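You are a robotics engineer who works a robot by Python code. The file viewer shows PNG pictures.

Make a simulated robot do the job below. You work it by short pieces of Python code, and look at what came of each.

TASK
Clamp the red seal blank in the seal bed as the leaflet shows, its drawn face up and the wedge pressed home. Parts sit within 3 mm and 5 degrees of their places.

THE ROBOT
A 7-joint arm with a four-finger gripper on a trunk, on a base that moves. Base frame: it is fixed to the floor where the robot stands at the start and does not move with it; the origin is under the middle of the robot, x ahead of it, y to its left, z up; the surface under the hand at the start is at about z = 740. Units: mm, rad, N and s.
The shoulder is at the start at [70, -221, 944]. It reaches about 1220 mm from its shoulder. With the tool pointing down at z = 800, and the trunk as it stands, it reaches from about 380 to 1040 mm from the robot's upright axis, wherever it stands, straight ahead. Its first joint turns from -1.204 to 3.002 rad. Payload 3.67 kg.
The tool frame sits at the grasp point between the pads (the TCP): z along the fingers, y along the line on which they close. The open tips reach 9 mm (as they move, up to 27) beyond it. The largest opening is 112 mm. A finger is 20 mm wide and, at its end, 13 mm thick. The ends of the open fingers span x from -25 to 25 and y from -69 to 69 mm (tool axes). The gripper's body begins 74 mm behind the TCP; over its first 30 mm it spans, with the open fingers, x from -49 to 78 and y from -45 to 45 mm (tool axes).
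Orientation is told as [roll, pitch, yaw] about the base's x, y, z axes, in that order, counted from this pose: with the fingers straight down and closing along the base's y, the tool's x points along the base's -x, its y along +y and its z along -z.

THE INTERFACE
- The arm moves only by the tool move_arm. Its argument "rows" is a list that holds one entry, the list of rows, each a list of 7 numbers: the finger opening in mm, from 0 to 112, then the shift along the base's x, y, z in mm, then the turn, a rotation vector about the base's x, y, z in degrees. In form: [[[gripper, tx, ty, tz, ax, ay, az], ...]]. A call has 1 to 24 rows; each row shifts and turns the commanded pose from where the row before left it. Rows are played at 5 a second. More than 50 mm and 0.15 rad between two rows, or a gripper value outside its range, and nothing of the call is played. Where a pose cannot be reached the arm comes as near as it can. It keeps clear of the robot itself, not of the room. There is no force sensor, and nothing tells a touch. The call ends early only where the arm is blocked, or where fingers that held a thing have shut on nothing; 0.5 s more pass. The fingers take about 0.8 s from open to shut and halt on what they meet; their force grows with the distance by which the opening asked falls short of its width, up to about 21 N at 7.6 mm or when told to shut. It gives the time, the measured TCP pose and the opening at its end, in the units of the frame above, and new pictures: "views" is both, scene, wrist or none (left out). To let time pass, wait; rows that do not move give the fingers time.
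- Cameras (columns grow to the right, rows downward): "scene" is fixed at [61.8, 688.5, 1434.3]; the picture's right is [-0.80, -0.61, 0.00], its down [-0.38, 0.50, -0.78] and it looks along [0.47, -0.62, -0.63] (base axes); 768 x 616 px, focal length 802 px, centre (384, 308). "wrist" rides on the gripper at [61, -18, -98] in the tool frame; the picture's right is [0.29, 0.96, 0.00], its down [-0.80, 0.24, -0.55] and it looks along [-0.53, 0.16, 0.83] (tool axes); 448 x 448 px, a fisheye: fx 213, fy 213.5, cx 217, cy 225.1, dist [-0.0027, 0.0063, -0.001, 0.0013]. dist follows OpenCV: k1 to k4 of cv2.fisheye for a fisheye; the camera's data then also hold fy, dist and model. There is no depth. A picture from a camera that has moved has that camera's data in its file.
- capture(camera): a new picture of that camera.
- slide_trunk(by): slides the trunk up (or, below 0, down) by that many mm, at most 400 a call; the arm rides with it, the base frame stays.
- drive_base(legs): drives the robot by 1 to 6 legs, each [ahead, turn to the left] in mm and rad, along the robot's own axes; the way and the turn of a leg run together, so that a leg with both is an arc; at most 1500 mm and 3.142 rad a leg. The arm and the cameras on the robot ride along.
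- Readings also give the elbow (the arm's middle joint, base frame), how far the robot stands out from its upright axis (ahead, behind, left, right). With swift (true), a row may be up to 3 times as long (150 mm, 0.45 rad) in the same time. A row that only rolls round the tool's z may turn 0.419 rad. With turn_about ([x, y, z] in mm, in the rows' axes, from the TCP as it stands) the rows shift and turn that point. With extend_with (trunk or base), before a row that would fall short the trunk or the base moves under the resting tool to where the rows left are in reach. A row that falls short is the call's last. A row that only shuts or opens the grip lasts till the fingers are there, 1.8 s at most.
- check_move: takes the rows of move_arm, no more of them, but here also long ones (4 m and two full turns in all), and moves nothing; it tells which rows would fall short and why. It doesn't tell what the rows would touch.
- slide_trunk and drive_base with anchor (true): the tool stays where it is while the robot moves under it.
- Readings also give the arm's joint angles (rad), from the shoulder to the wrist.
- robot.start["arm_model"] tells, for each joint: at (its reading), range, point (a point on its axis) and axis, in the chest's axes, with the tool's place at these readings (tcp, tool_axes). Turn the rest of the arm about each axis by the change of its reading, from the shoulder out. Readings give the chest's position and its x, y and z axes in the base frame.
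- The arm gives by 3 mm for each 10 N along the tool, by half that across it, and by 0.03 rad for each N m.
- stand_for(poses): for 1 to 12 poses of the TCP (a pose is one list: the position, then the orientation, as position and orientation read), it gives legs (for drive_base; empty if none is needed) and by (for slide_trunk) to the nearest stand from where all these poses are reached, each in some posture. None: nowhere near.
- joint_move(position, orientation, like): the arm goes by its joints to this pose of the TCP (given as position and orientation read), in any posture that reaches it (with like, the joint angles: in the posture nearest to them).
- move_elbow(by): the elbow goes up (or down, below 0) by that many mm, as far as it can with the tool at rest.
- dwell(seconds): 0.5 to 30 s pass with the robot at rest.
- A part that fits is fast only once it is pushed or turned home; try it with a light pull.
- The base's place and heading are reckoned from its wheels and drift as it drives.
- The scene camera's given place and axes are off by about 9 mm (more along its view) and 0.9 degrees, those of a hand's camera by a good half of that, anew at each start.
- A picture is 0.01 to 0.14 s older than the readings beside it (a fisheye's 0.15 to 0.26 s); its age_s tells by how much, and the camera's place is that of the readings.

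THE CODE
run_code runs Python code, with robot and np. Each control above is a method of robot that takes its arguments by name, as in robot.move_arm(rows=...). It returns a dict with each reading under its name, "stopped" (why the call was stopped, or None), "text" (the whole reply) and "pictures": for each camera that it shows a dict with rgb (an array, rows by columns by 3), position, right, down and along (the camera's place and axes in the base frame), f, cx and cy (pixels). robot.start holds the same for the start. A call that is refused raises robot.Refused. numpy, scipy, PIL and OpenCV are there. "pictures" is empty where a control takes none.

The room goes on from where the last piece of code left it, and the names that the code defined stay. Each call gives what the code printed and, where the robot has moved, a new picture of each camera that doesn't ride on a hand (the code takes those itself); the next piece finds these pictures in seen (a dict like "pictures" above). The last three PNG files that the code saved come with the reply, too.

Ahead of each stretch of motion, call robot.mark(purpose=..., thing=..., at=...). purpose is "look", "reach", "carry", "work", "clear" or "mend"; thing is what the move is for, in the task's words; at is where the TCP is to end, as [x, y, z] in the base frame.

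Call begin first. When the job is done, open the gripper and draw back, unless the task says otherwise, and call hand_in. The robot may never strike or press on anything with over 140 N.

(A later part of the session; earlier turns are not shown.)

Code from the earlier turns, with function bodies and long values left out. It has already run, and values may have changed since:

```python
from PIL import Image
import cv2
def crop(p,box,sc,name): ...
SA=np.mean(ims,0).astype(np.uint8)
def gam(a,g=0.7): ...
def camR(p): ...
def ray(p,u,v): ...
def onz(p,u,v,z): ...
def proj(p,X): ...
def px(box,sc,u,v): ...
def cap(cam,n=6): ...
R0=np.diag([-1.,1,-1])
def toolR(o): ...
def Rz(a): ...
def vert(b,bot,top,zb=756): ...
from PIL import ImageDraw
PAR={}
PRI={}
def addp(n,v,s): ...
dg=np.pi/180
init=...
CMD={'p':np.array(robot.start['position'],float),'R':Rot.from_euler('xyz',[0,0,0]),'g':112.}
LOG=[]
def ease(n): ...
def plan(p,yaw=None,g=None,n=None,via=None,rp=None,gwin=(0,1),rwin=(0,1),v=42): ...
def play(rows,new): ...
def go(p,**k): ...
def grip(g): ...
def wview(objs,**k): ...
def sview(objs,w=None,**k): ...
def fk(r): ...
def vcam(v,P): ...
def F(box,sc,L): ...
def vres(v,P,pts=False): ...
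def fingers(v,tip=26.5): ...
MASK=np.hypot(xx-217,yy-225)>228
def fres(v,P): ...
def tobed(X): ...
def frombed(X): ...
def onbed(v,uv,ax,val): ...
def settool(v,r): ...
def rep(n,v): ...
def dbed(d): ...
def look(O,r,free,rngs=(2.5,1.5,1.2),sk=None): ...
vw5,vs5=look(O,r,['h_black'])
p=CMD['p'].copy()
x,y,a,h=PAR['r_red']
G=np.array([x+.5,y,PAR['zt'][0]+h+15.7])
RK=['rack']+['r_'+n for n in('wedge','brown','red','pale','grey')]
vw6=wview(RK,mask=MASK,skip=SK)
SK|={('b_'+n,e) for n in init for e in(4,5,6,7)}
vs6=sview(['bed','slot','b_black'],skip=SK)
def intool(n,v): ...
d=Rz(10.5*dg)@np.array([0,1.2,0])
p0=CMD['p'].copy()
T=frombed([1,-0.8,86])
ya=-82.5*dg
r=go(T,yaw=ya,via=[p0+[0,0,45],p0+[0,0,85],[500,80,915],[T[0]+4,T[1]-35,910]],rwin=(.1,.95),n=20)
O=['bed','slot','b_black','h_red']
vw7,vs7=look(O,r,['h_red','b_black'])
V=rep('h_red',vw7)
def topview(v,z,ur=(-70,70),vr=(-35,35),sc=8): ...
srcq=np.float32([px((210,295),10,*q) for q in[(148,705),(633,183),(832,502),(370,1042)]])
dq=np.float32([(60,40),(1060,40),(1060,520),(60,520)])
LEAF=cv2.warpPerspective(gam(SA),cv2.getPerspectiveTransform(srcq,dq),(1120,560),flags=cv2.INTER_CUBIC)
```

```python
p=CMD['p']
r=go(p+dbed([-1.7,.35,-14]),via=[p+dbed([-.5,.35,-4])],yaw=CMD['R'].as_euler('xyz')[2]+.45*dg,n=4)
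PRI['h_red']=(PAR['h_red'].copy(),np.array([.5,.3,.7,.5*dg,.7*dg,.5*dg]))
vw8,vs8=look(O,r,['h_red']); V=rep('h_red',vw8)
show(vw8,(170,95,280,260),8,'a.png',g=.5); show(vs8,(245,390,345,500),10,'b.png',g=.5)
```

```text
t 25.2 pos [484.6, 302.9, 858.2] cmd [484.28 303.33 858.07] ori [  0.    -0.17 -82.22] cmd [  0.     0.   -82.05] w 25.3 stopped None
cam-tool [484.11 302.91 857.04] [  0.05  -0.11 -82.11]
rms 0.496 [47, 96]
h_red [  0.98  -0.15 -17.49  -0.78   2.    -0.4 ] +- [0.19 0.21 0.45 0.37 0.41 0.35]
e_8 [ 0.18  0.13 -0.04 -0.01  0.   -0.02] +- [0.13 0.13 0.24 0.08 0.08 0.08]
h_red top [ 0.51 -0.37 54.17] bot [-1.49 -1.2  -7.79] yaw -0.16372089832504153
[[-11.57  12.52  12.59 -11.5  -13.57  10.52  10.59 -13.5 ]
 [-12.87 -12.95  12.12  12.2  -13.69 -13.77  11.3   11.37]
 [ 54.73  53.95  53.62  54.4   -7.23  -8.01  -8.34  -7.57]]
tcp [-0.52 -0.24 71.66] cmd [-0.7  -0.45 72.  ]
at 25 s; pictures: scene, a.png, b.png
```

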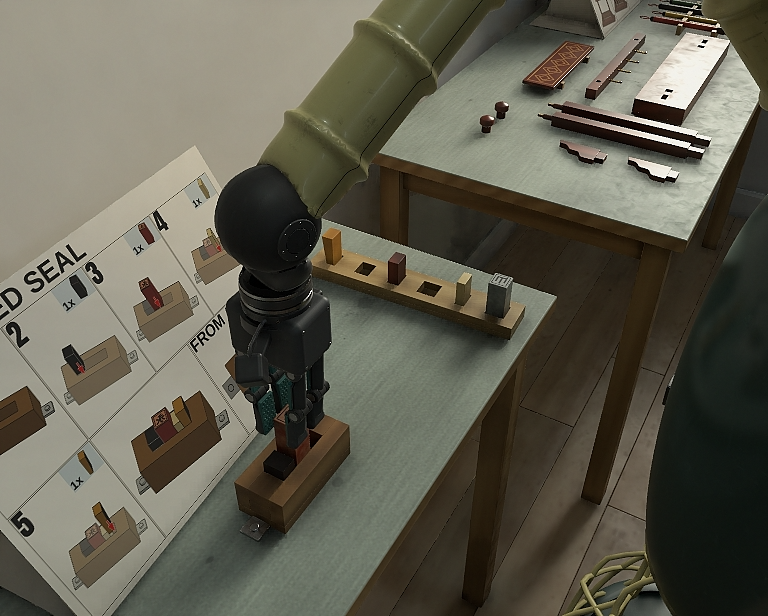

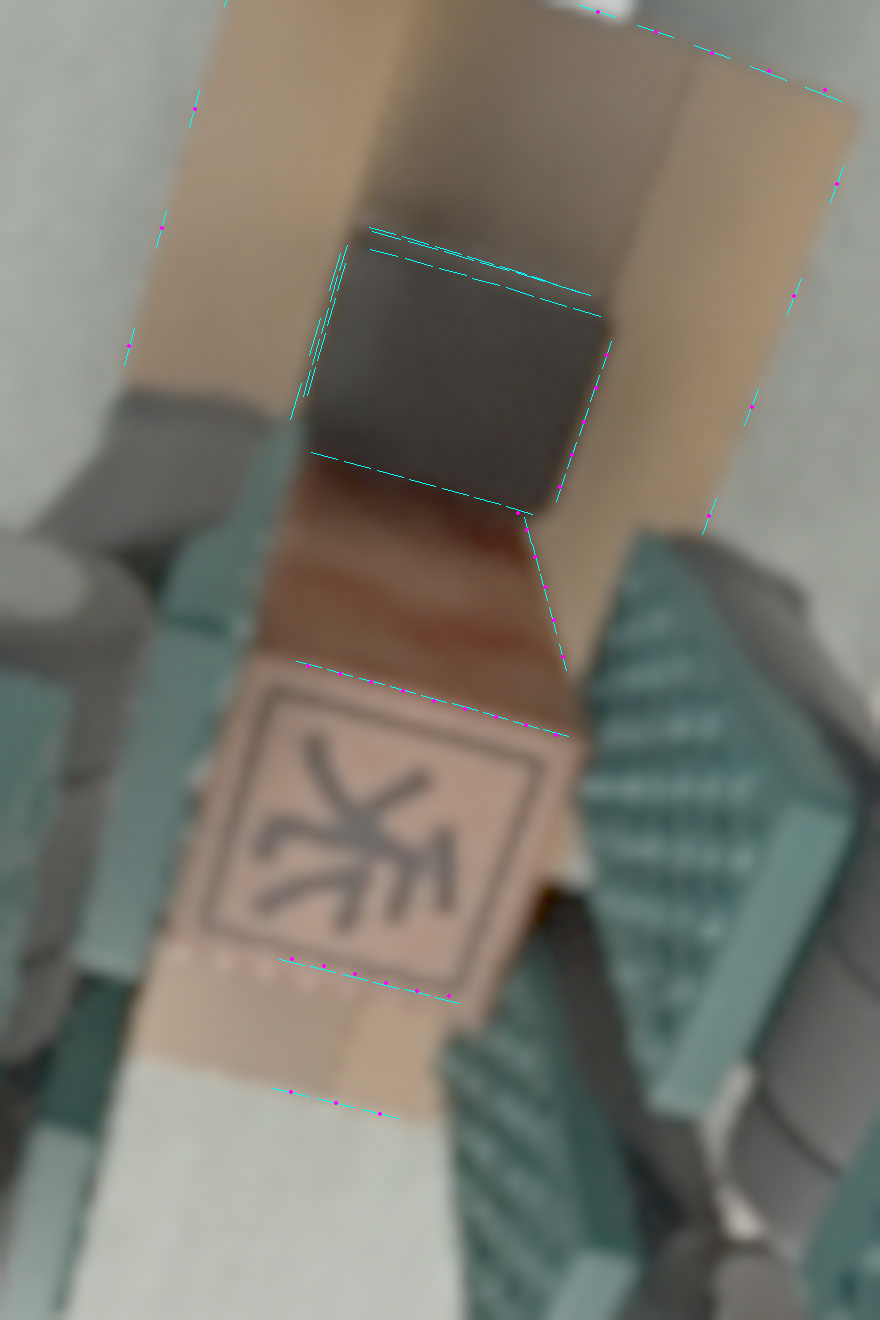

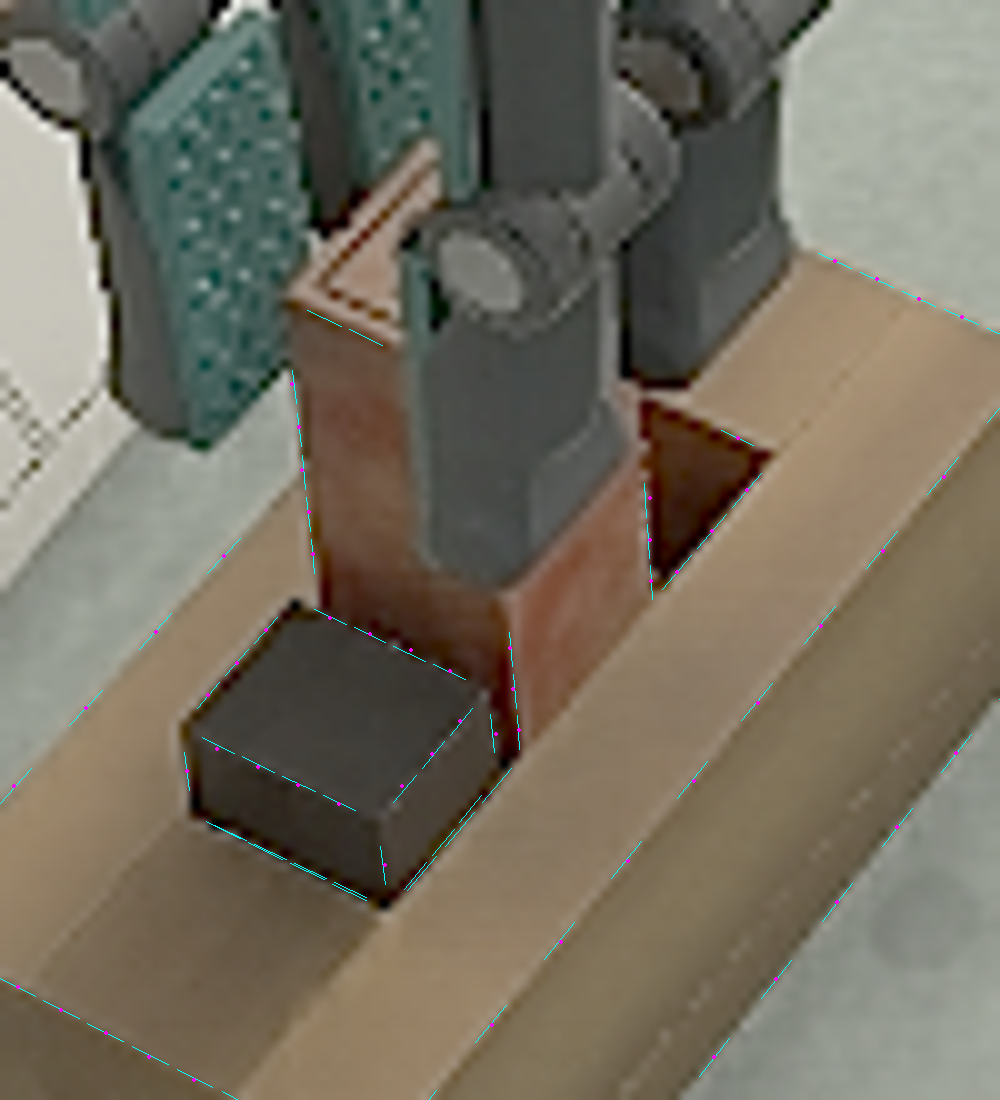

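```python
p=CMD['p']
r=go(p+dbed([-3.6,0.1,-27.9]),via=[p+dbed([-2.6,0.1,-18])],n=6)
PAR['h_red']=PRI['h_red'][0].copy()
vw9,vs9=look(O,r,[]); V=rep('h_red',vw9)
show(vw9,(170,95,280,260),8,'a.png',g=.5); show(vs9,(245,390,345,500),10,'b.png',g=.5)
```

```text
t 26.8 pos [483.6, 307.4, 830.1] cmd [483.9  306.91 830.17] ori [  0.    -0.17 -82.22] cmd [  0.     0.   -82.05] w 25.3 stopped None
cam-tool [483.3  305.79 829.31] [ -0.03  -0.21 -82.2 ]
rms 0.561 [47, 70]
e_9 [ 0.66 -0.64  0.99  0.01 -0.02 -0.01] +- [0.12 0.09 0.19 0.08 0.08 0.08]
h_red top [-2.75 -0.21 28.83] bot [ -3.25  -0.42 -33.17] yaw -0.2174797551564137
[[-14.85   9.25   9.35 -14.76 -15.35   8.75   8.85 -15.26]
 [-12.7  -12.79  12.28  12.37 -12.91 -13.    12.06  12.16]
 [ 28.97  28.77  28.69  28.88 -33.03 -33.22 -33.31 -33.12]]
tcp [-3.41 -0.11 44.78] cmd [-4.3  -0.35 44.1 ]
at 27 s; pictures: scene, a.png, b.png
```

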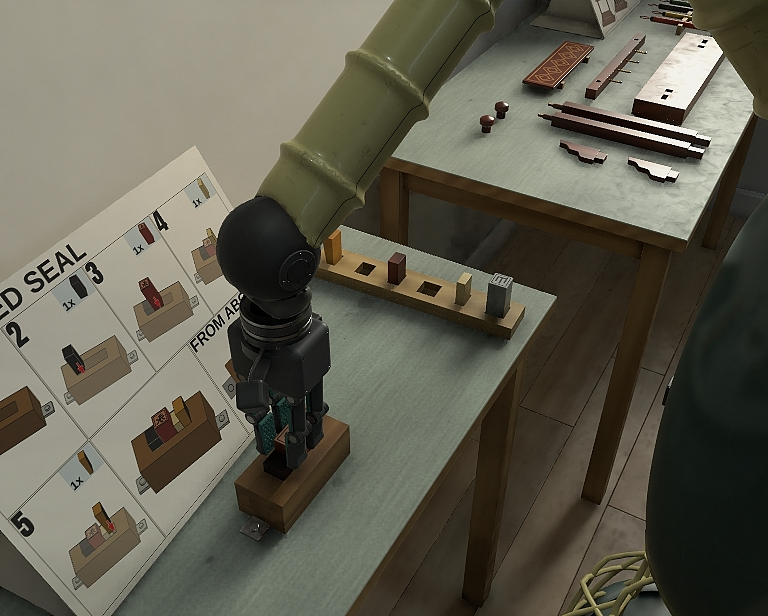

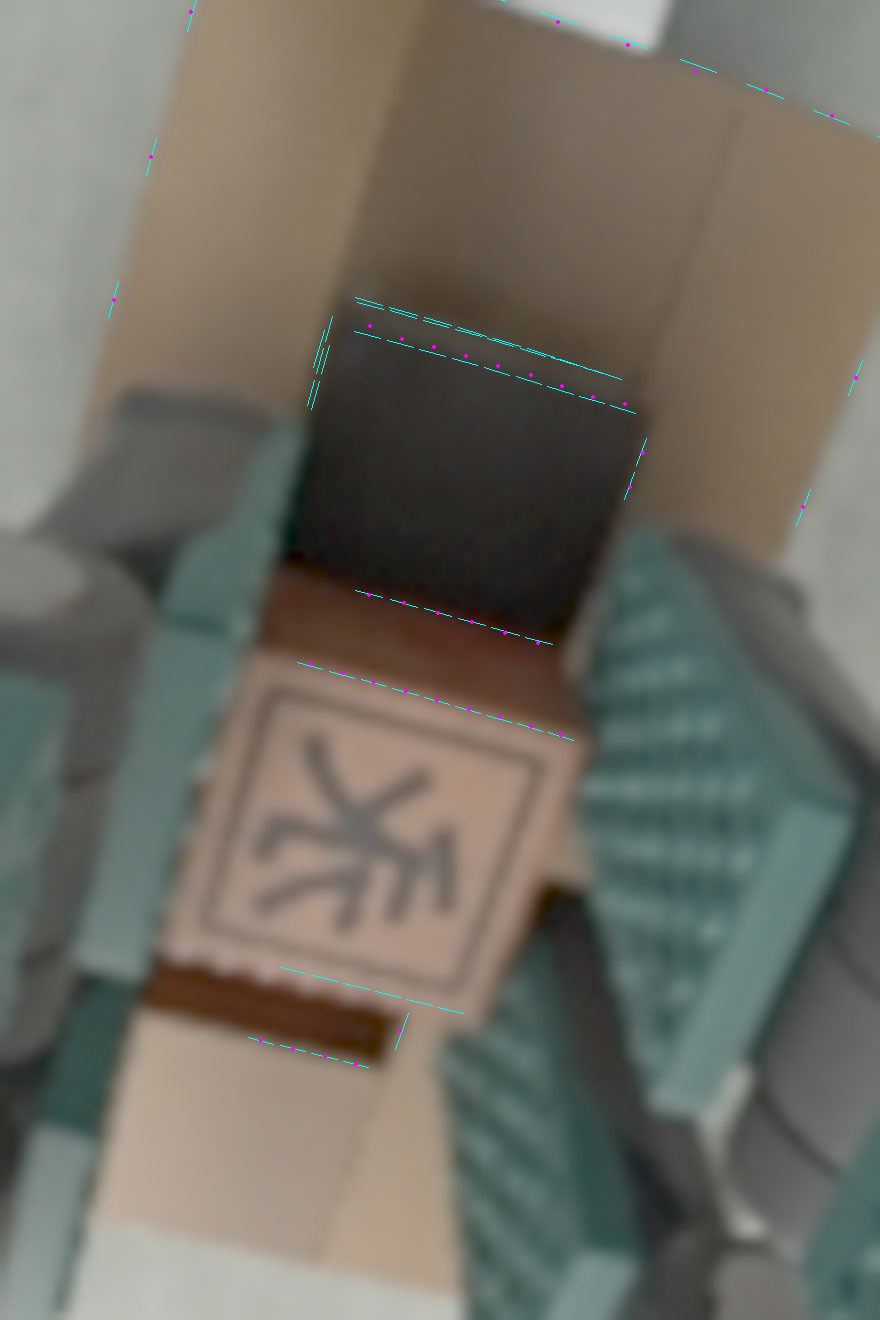

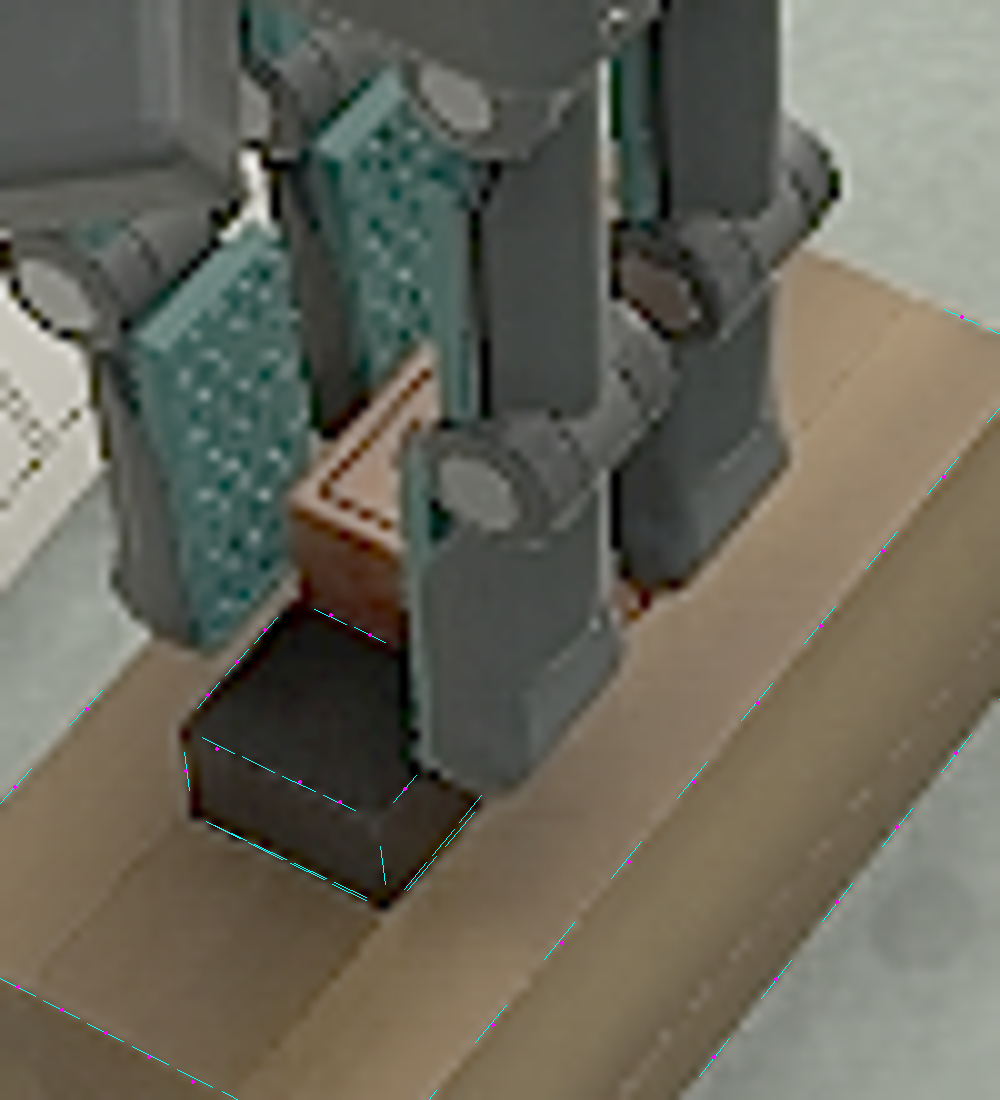

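```python
r=go(CMD['p']+dbed([-0.9,0,-0.6]),n=1)
p=CMD['p'].copy()
robot.mark(purpose='clear',thing='red seal blank',at=list(p+[0,0,30]))
r=grip(42)
x,y,a,h=PAR['r_pale']; G=np.array([x,y+1.0,PAR['zt'][0]+h+15.6])+Rz(10.5*dg)@[20.3,0,0]
robot.mark(purpose='reach',thing='pale packer',at=list(G))
r=go(G,yaw=10.6*dg,via=[p+[0,0,35],p+[0,-20,62],[495,90,895],G+[0,0,75],G+[0,0,35]],rwin=(.06,.88),n=20)
RK=['rack']+['r_'+n for n in('wedge','brown','pale','grey')]
addp('d_red',[25,25.1],[.2,.3]); addp('d_black',[19.8,24.5],[.2,.3])
addp('b_red',[-3.3,0,28,0,0,0],[2,.4,.5,.3*dg,.3*dg,1*dg])
vw10=wview(RK,mask=MASK,skip=SK); settool(vw10,r); vw10['occ']=fingers(vw10)
vs10=sview(['bed','slot','b_black','b_red'],skip=SK)
fit([vw10,vs10],free=['b_black','b_red',vw10['e']]); pp('b_black','b_red',vw10['e'])
intool('r_pale',vw10)
show(vw10,(100,40,340,280),4,'a.png'); show(vs10,(245,410,335,500),12,'b.png',g=.5)
```

```text
t 27.2 pos [483.5, 307.6, 830.2] cmd [483.79 307.8  829.57] ori [  0.17  -0.4  -82.22] cmd [  0.     0.   -82.05] w 25.3 stopped None
t 27.8 pos [484.1, 305.7, 828.9] cmd [483.79 307.8  829.57] ori [ -0.11   0.   -82.22] cmd [  0.     0.   -82.05] w 41.6 stopped None
t 32.1 pos [524.6, -48.0, 810.3] cmd [523.98 -46.78 811.56] ori [-0.06  0.23 10.54] cmd [ 0.   0.  10.6] w 41.6 stopped None
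cam-tool [523.93 -48.43 811.09] [-0.04  0.28 10.62]
rms 0.617 [52, 121]
b_black [-25.81  -0.47  13.95   0.05   0.01   0.3 ] +- [0.28 0.26 0.41 0.2  0.2  0.91]
b_red [-3.22  0.19 28.01 -0.17  0.17 -0.13] +- [0.3  0.25 0.41 0.28 0.28 0.57]
e_10 [ 0.01  0.49  0.69 -0.08  0.14  0.02] +- [0.06 0.1  0.2  0.07 0.08 0.07]
r_pale top in tool [-20.48  -0.43 -15.86] tool-cmd [ 0.2  -0.46  0.11]
at 32 s; pictures: scene, a.png, b.png
```

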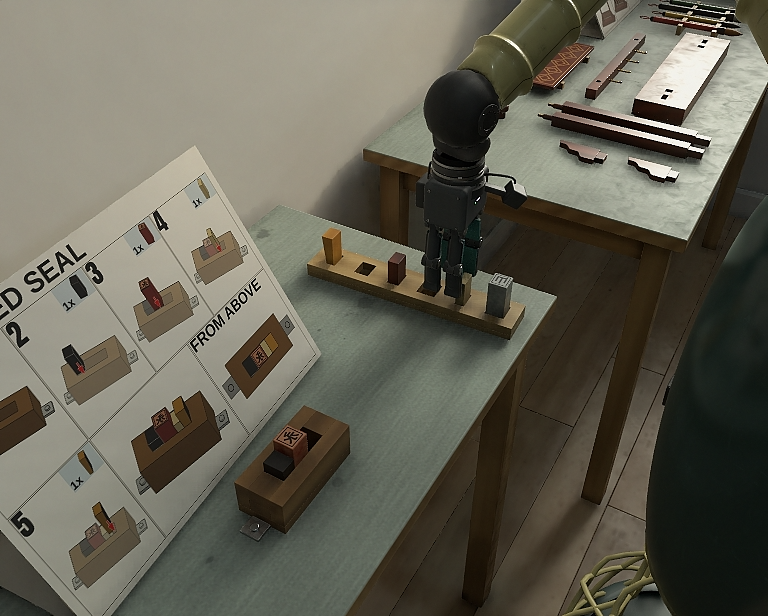

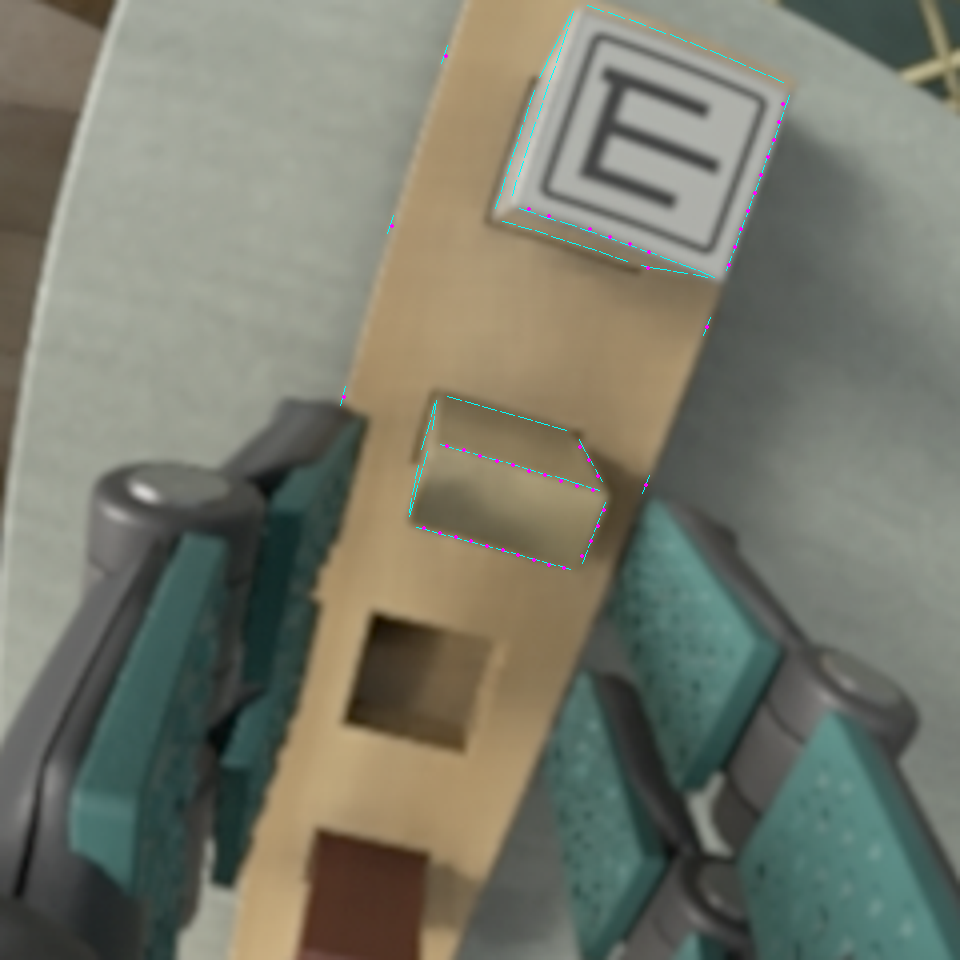

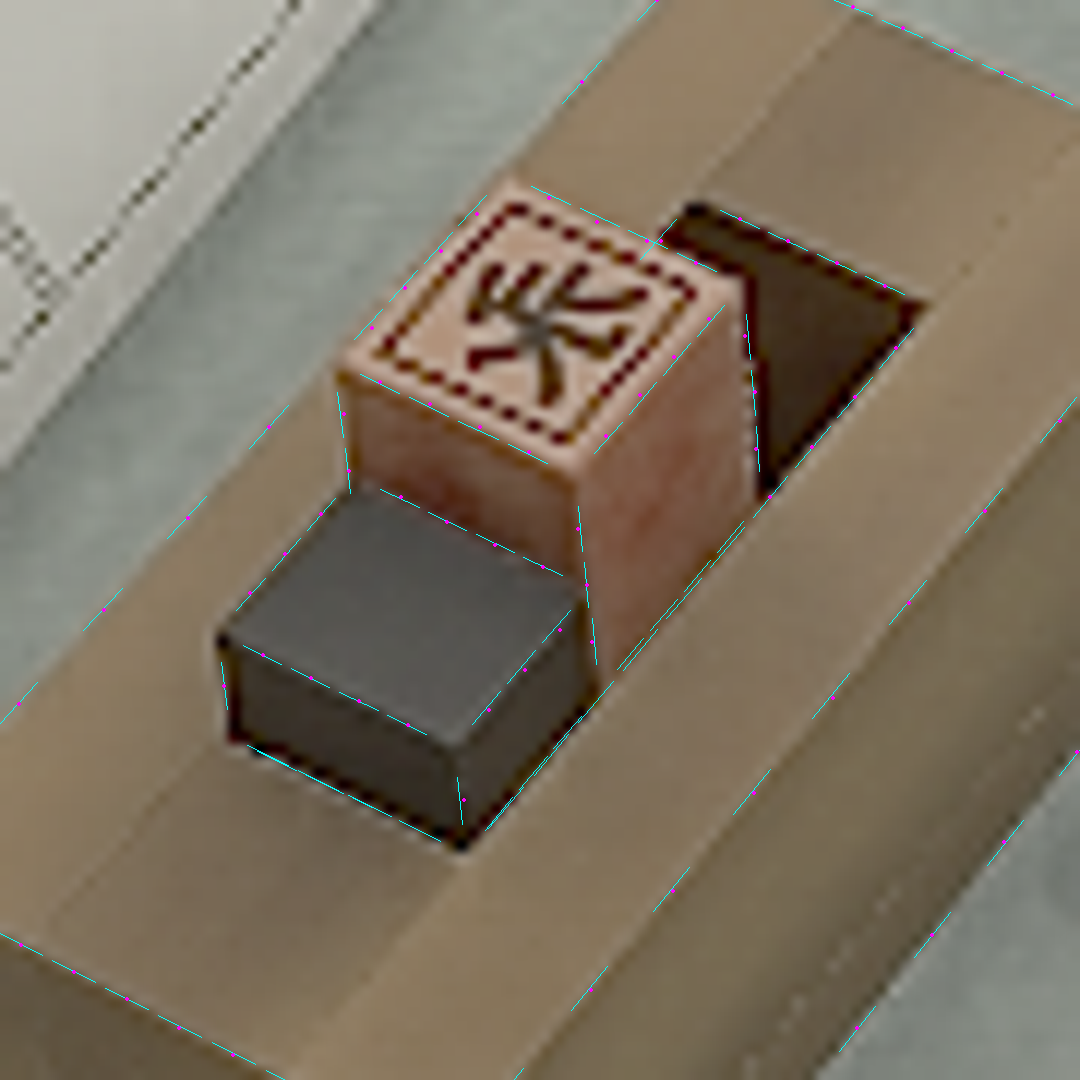

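```python
r=grip(14)
addp('L_pale',[48],[1]); addp('d_pale',[12,24.5],[.2,.3]); addp('h_pale',[-20.5,0,-15.9,0,0,0],[.7,.5,.5,1.5*dg,1.5*dg,1.5*dg])
vw11=wview(['rack','r_grey','h_pale'],mask=MASK,skip=SK); settool(vw11,r); vw11['occ']=fingers(vw11)
fit([vw11],free=['h_pale',vw11['e']]); pp('h_pale',vw11['e'])
show(vw11,(100,40,340,280),4,'a.png')
```

```text
t 32.9 pos [524.9, -48.4, 810.1] cmd [523.98 -46.78 811.56] ori [ 0.    0.23 10.54] cmd [ 0.   0.  10.6] w 25.3 stopped None
cam-tool [524.21 -48.83 811.01] [ 0.02  0.28 10.62]
rms 0.916 [63]
h_pale [-20.1   -0.04 -15.39  -0.34  -0.91   0.01] +- [0.15 0.4  0.42 0.82 0.68 0.57]
e_11 [ 0.33 -0.52  1.91 -0.05  0.03  0.03] +- [0.08 0.1  0.22 0.07 0.08 0.08]
at 33 s; pictures: scene, a.png
```

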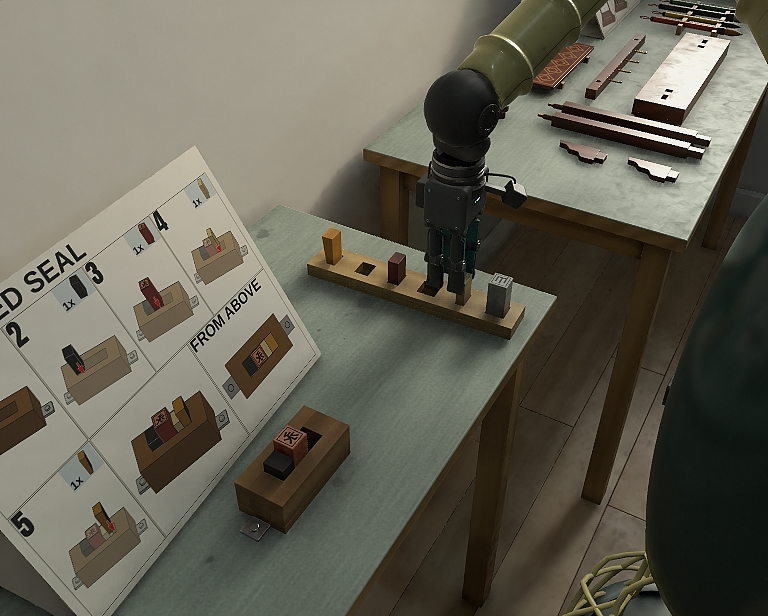

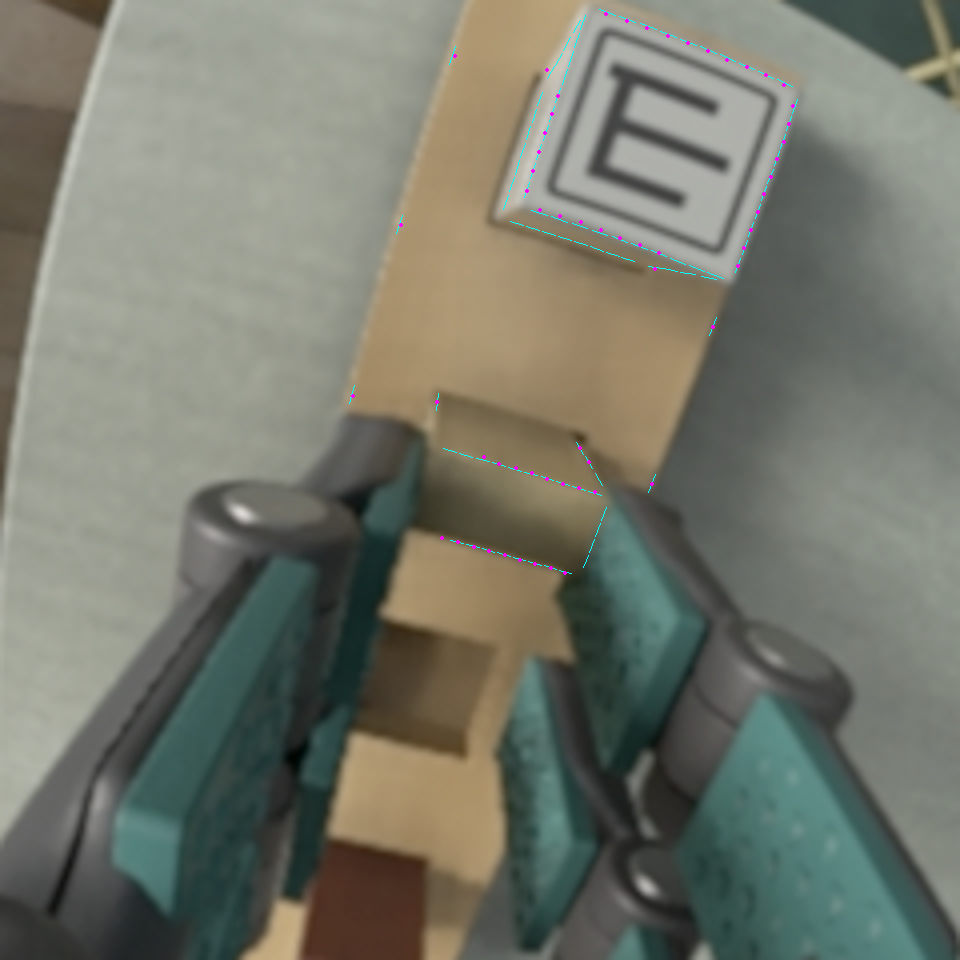

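```python
p0=CMD['p'].copy(); T=frombed([40,-0.4,72]); ya=-82.3*dg
robot.mark(purpose='carry',thing='pale packer',at=list(frombed([35.4,0,30])))
r=go(T,yaw=ya,via=[p0+[0,0,45],p0+[0,0,85],[505,90,905],[T[0]+4,T[1]-30,900]],rwin=(.11,.95),n=20)
O=['bed','slot','b_black','b_red','h_pale']
PRI['h_pale']=(np.array([-20.2,0,-15.9,0,0,0]),np.array([.7,.4,.5,1.*dg,2*dg,1.*dg]))
vw12,vs12=look(O,r,['h_pale']); V=rep('h_pale',vw12)
show(vw12,(170,70,290,220),8,'a.png',g=.7); show(vs12,(255,380,355,490),10,'b.png',g=.6)
```

```text
t 37.2 pos [490.5, 264.2, 857.7] cmd [489.71 262.99 858.07] ori [ -0.11   0.   -82.28] cmd [  0.    0.  -82.3] w 25.3 stopped None
cam-tool [487.86 263.43 858.47] [ -0.11  -0.01 -82.36]
rms 0.749 [88, 125]
h_pale [-19.26   0.75 -16.42  -0.03   0.48  -0.27] +- [0.12 0.29 0.36 0.53 0.14 0.38]
e_12 [-0.38 -1.21 -0.03 -0.02  0.01  0.05] +- [0.13 0.09 0.2  0.07 0.08 0.07]
h_pale top [21.31 -0.54 55.55] bot [20.92 -0.67  7.56] yaw -0.1387336935917393
[[ 15.28  27.28  27.33  15.34  14.89  26.89  26.95  14.95]
 [-12.78 -12.8   11.69  11.72 -12.9  -12.93  11.57  11.6 ]
 [ 55.63  55.54  55.47  55.57   7.64   7.54   7.47   7.57]]
tcp [40.56 -1.21 71.98] cmd [40.  -0.4 72. ]
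at 37 s; pictures: scene, a.png, b.png
```

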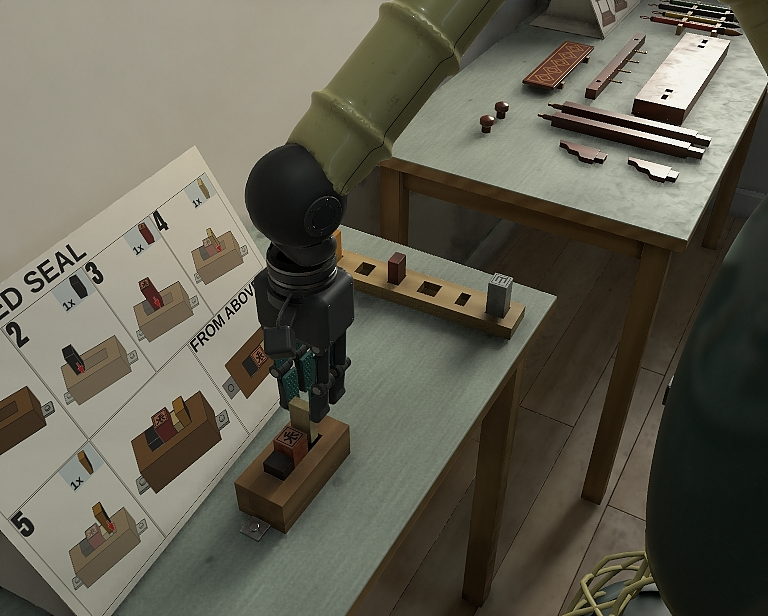

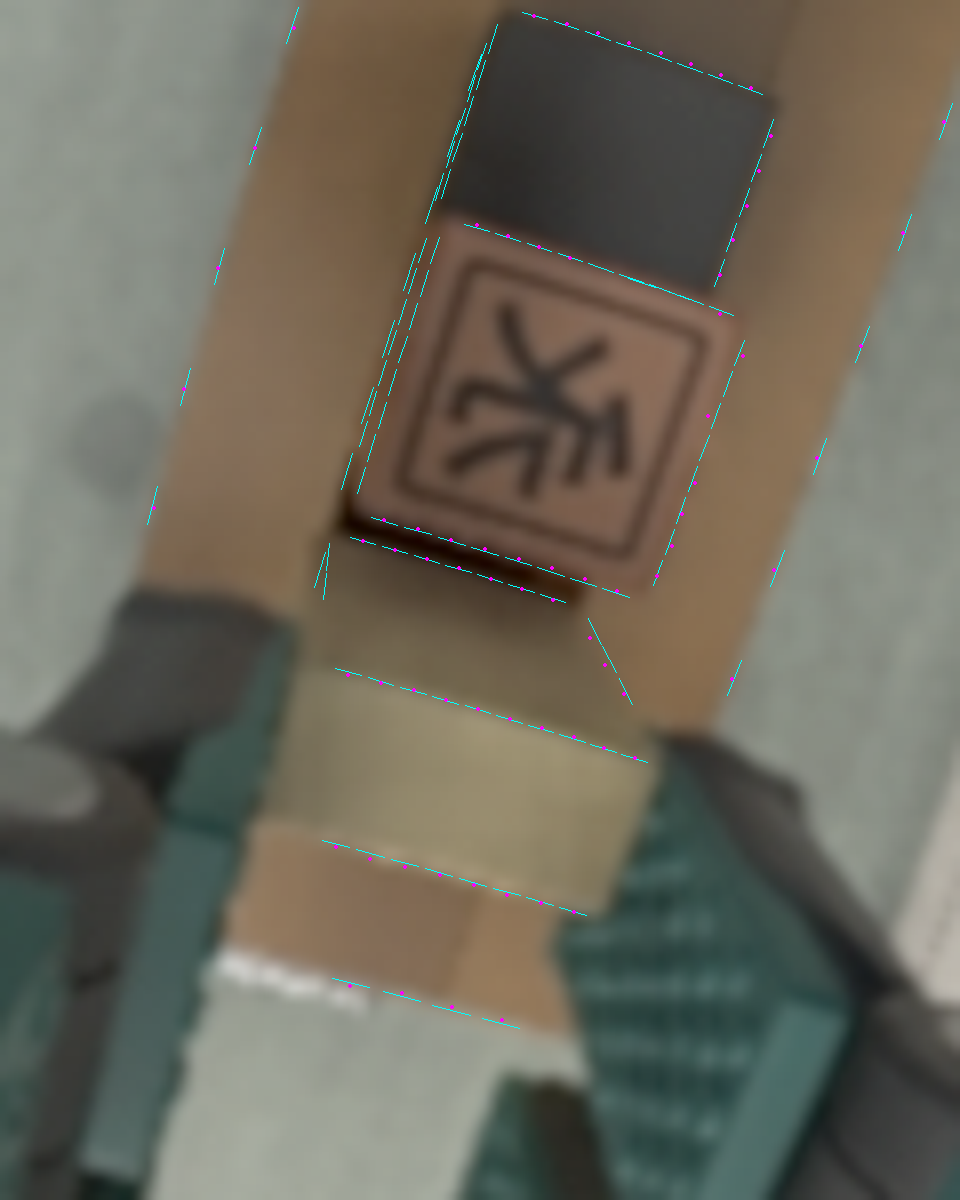

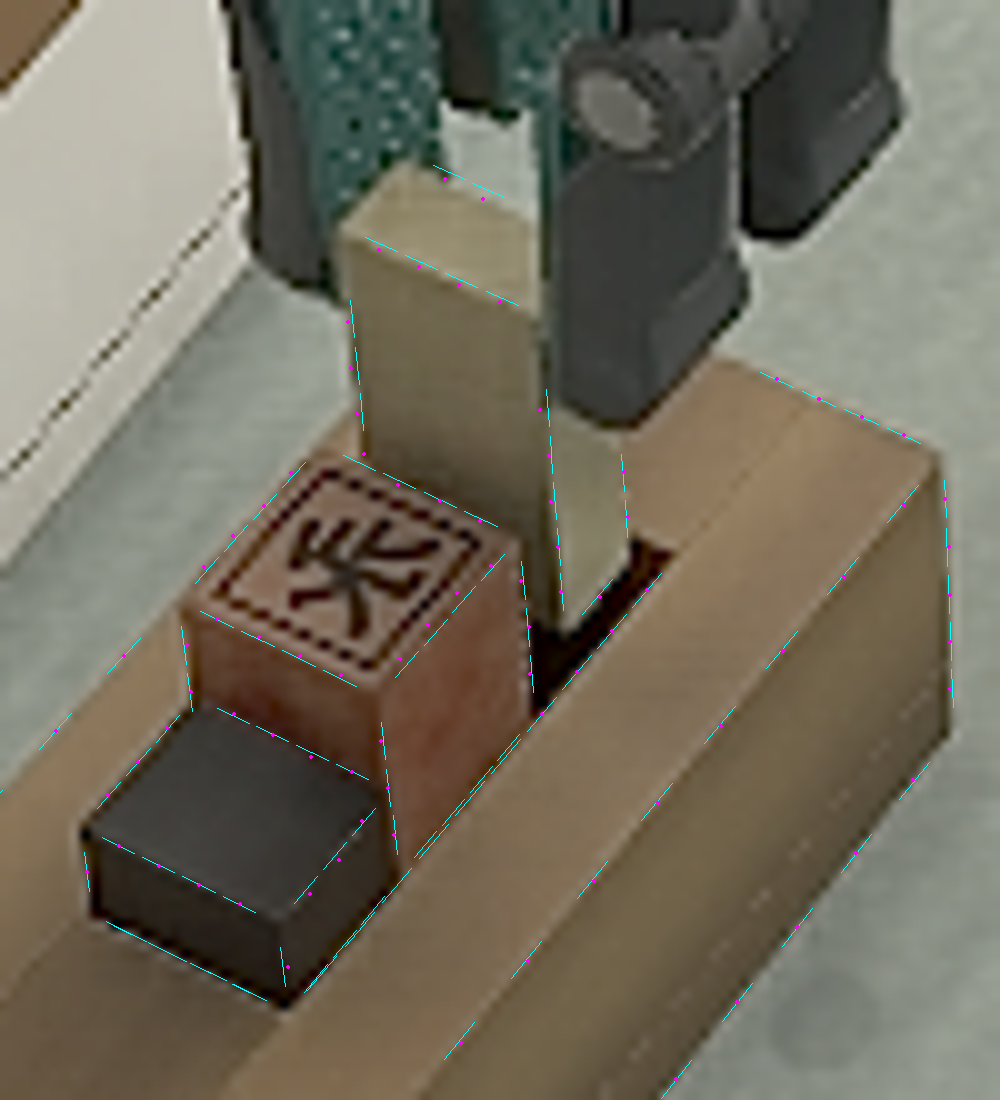

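```python
VB=[vs0,vs10,vw12,vs12]
save={k:v.copy() for k,v in PAR.items()}
PRI['d_pale']=(np.array([12,24.5]),np.array([.4,.4]))
fit(VB,free=['h_pale','d_pale','d_red','d_black','b_red','b_black','L_pale',vw12['e']],rngs=(1.5,1.0)); pp('h_pale','d_pale','d_red','d_black','b_red','b_black','L_pale',vw12['e']); V=rep('h_pale',vw12)
def resid(v,n):
    for ei in range(12):
        oo=[o for o in v['obs'] if o[0]==n and o[1]==ei]
        if oo:
            V=verts(n,PAR,v); i,j=EDGES[ei]
            print(n,EDGES[ei],len(oo),np.mean([((o[3]-vproj(v,PAR,V[i]+o[2]*(V[j]-V[i]))[0])@o[4])*o[4] for o in oo],0))
for v in(vw12,vs12):
    print(v['kind'])
    for n in('h_pale','b_red','bed'): resid(v,n)
```

```text
rms 0.511 [267, 121, 84, 125]
h_pale [-19.21   0.7  -16.38  -0.16   0.42  -0.03] +- [0.13 0.28 0.37 0.55 0.22 0.39]
d_pale [12.19 24.44] +- [0.09 0.24]
d_red [24.57 24.98] +- [0.1  0.13]
d_black [19.71 24.74] +- [0.13 0.16]
b_red [-3.54  0.18 28.47 -0.29  0.05 -0.1 ] +- [0.14 0.13 0.23 0.27 0.27 0.36]
b_black [-26.17  -0.62  14.39   0.03   0.     0.65] +- [0.12 0.12 0.2  0.2  0.2  0.55]
L_pale [48.16] +- [0.72]
e_12 [-0.4  -0.85 -0.15 -0.08  0.    0.04] +- [0.14 0.13 0.21 0.08 0.08 0.07]
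h_pale top [21.01 -0.57 55.45] bot [20.73 -0.81  7.3 ] yaw 0.08957057227601165
[[ 14.93  27.13  27.09  14.9   14.65  26.85  26.81  14.62]
 [-12.8  -12.78  11.66  11.64 -13.04 -13.02  11.42  11.4 ]
 [ 55.55  55.48  55.36  55.43   7.4    7.33   7.2    7.27]]
tcp [40.2  -1.19 71.86] cmd [40.  -0.4 72. ]
wrist
h_pale (1, 2) 8 [-0.02  0.06]
h_pale (3, 0) 10 [-0.01  0.05]
h_pale (7, 4) 7 [-0.    0.01]
h_pale (3, 7) 3 [-0.54  0.28]
b_red (1, 2) 8 [ 0.03 -0.09]
b_red (2, 3) 6 [0.06 0.02]
b_red (3, 0) 1 [-0.03  0.09]
bed (0, 1) 7 [0.12 0.04]
bed (1, 2) 4 [ 0.15 -0.55]
bed (2, 3) 7 [-0.24 -0.09]
bed (3, 0) 10 [-0.01  0.03]
scene
h_pale (1, 2) 2 [-0.25  0.57]
h_pale (3, 0) 4 [-0.05  0.12]
h_pale (4, 5) 1 [0.02 0.02]
h_pale (0, 4) 5 [-0.22  0.02]
h_pale (1, 5) 2 [ 0.16 -0.01]
h_pale (3, 7) 3 [-0.41  0.04]
b_red (0, 1) 4 [-0.41 -0.36]
b_red (1, 2) 4 [-0.05  0.1 ]
b_red (2, 3) 4 [-0.15 -0.14]
b_red (3, 0) 4 [ 0.04 -0.09]
b_red (0, 4) 2 [-0.11  0.01]
b_red (1, 5) 3 [ 0.2  -0.02]
b_red (3, 7) 2 [ 0.14 -0.02]
bed (0, 1) 10 [0.11 0.09]
bed (1, 2) 4 [ 0.02 -0.05]
bed (2, 3) 5 [-0. -0.]
bed (3, 0) 10 [-0.02  0.03]
bed (4, 5) 10 [-0.07 -0.05]
bed (7, 4) 9 [ 0.05 -0.09]
bed (0, 4) 5 [-0.  0.]
bed (1, 5) 5 [ 0. -0.]
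bed (3, 7) 6 [ 0.06 -0.01]
at 37 s; pictures: none, as the robot has not moved
```

```python
p=CMD['p']
r=go(p+dbed([-3.2,.65,-13]),via=[p+dbed([-1,.65,-3])],n=4)
vw13,vs13=look(O,r,[]); V=rep('h_pale',vw13)
show(vw13,(170,70,290,220),8,'a.png',g=.7); show(vs13,(255,380,355,490),10,'b.png',g=.6)
```

```text
t 38.3 pos [490.6, 264.7, 848.3] cmd [489.93 266.25 845.07] ori [ -0.34   0.17 -82.16] cmd [  0.    0.  -82.3] w 25.3 stopped None
cam-tool [490.12 264.63 847.57] [ -0.55   0.05 -82.15]
rms 0.698 [77, 113]
e_13 [-0.7   0.18  0.96  0.01 -0.04 -0.04] +- [0.12 0.09 0.17 0.07 0.08 0.07]
h_pale top [18.37  0.23 45.52] bot [17.92 -0.24 -2.63] yaw 0.17471211847244034
[[ 12.31  24.51  24.43  12.24  11.86  24.06  23.98  11.79]
 [-12.   -11.97  12.47  12.43 -12.48 -12.44  11.99  11.96]
 [ 45.7   45.59  45.35  45.46  -2.45  -2.56  -2.8   -2.69]]
tcp [37.62 -0.28 61.87] cmd [36.8   0.25 59.  ]
at 38 s; pictures: scene, a.png, b.png
```

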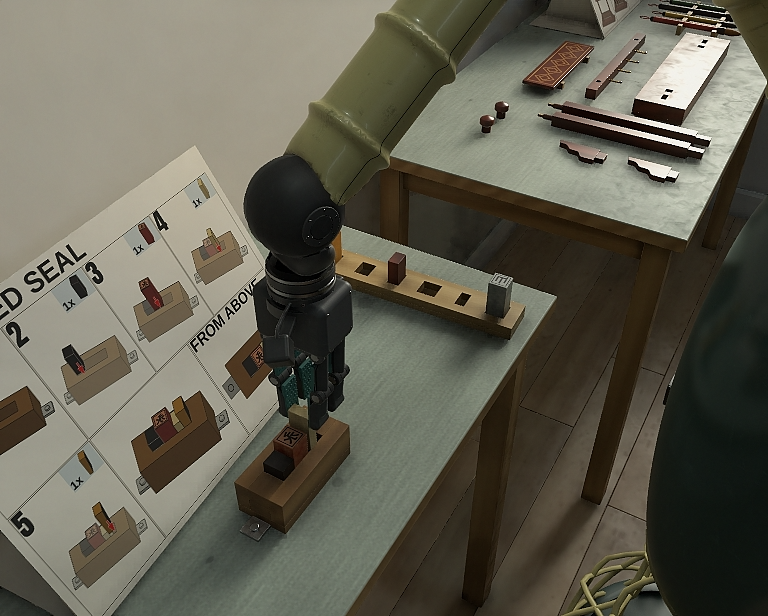

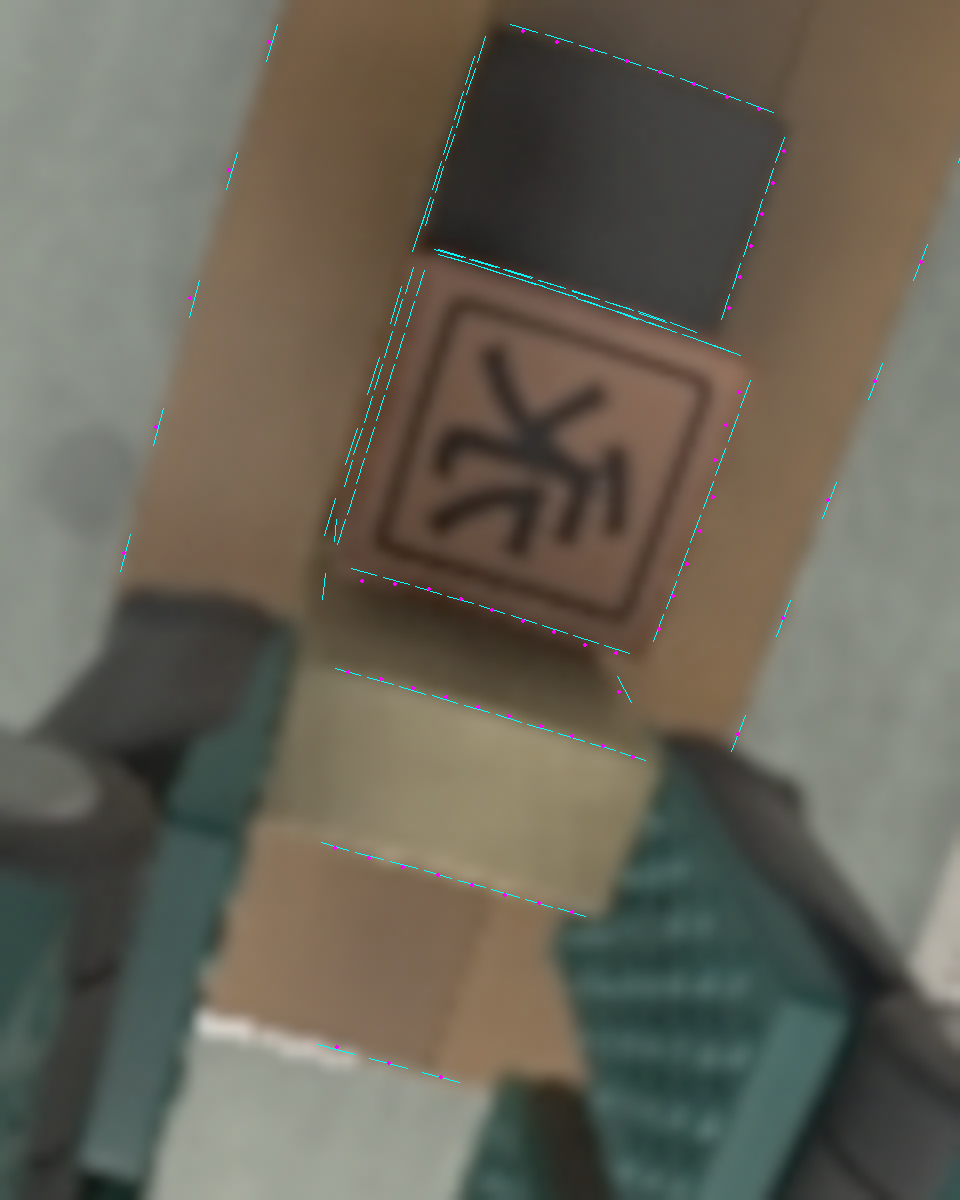

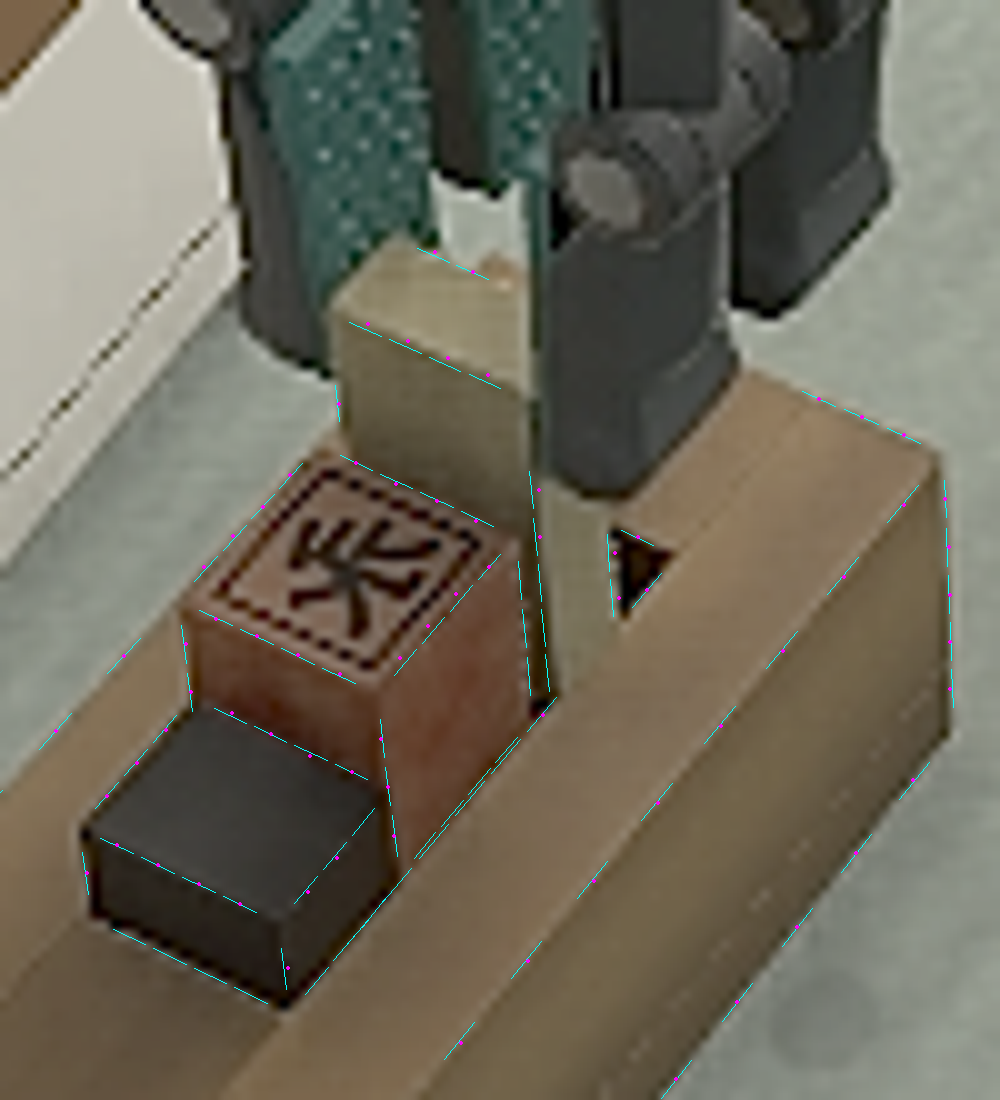

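```python
def chroma(v,box,sc,lo=.7,hi=1.0,lines=True):
    f=v['pic']['rgbf']; c=(f[...,1]+1)/(f[...,0]+1); a=np.clip((c-lo)/(hi-lo),0,1)*255
    out=[]
    for arr in(np.stack([a]*3,-1).astype(np.uint8),gam(np.clip(f*1.6,0,255),.8)):
        im=Image.fromarray(arr).crop(box); im=im.resize((im.width*sc,im.height*sc),Image.BICUBIC); D=ImageDraw.Draw(im)
        T=lambda q:tuple((np.array(q)+.5-box[:2])*sc)
        if lines:
          for n,col in(('slot',(255,0,0)),(v['objs'][-1],(0,255,255))):
            V=verts(n,PAR,v)
            for i,j in(EDGES[:4] if n=='slot' else [(0,4),(3,7),(7,4),(4,5),(1,5)]):
                for q in vproj(v,PAR,V[i]+np.linspace(0,1,40)[:,None]*(V[j]-V[i])): 
                    x,y=T(q); D.ellipse([x-1,y-1,x+1,y+1],fill=col)
        out.append(np.array(im))
    return np.hstack(out)
Image.fromarray(np.vstack([chroma(vw12,(198,120,260,165),12),chroma(vw13,(198,120,260,165),12)])).save('a.png')
Image.fromarray(np.vstack([chroma(vs12,(298,425,330,458),20),chroma(vs13,(298,425,330,458),20)])).save('b.png')
print(LOG[-2]['joint angles'],LOG[-1]['joint angles'],fk(LOG[-2]),fk(LOG[-1]))
```

```text
[2.546, -0.152, 1.005, 1.864, -0.548, -0.895, 2.752] [2.534, -0.162, 0.997, 1.862, -0.546, -0.883, 2.749] (array([488.05, 264.87, 856.38]), array([ -0.01,  -0.02, -82.23])) (array([488.32, 266.42, 846.81]), array([ -0.44,   0.1 , -82.24]))
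at 38 s; pictures: a.png, b.png
```

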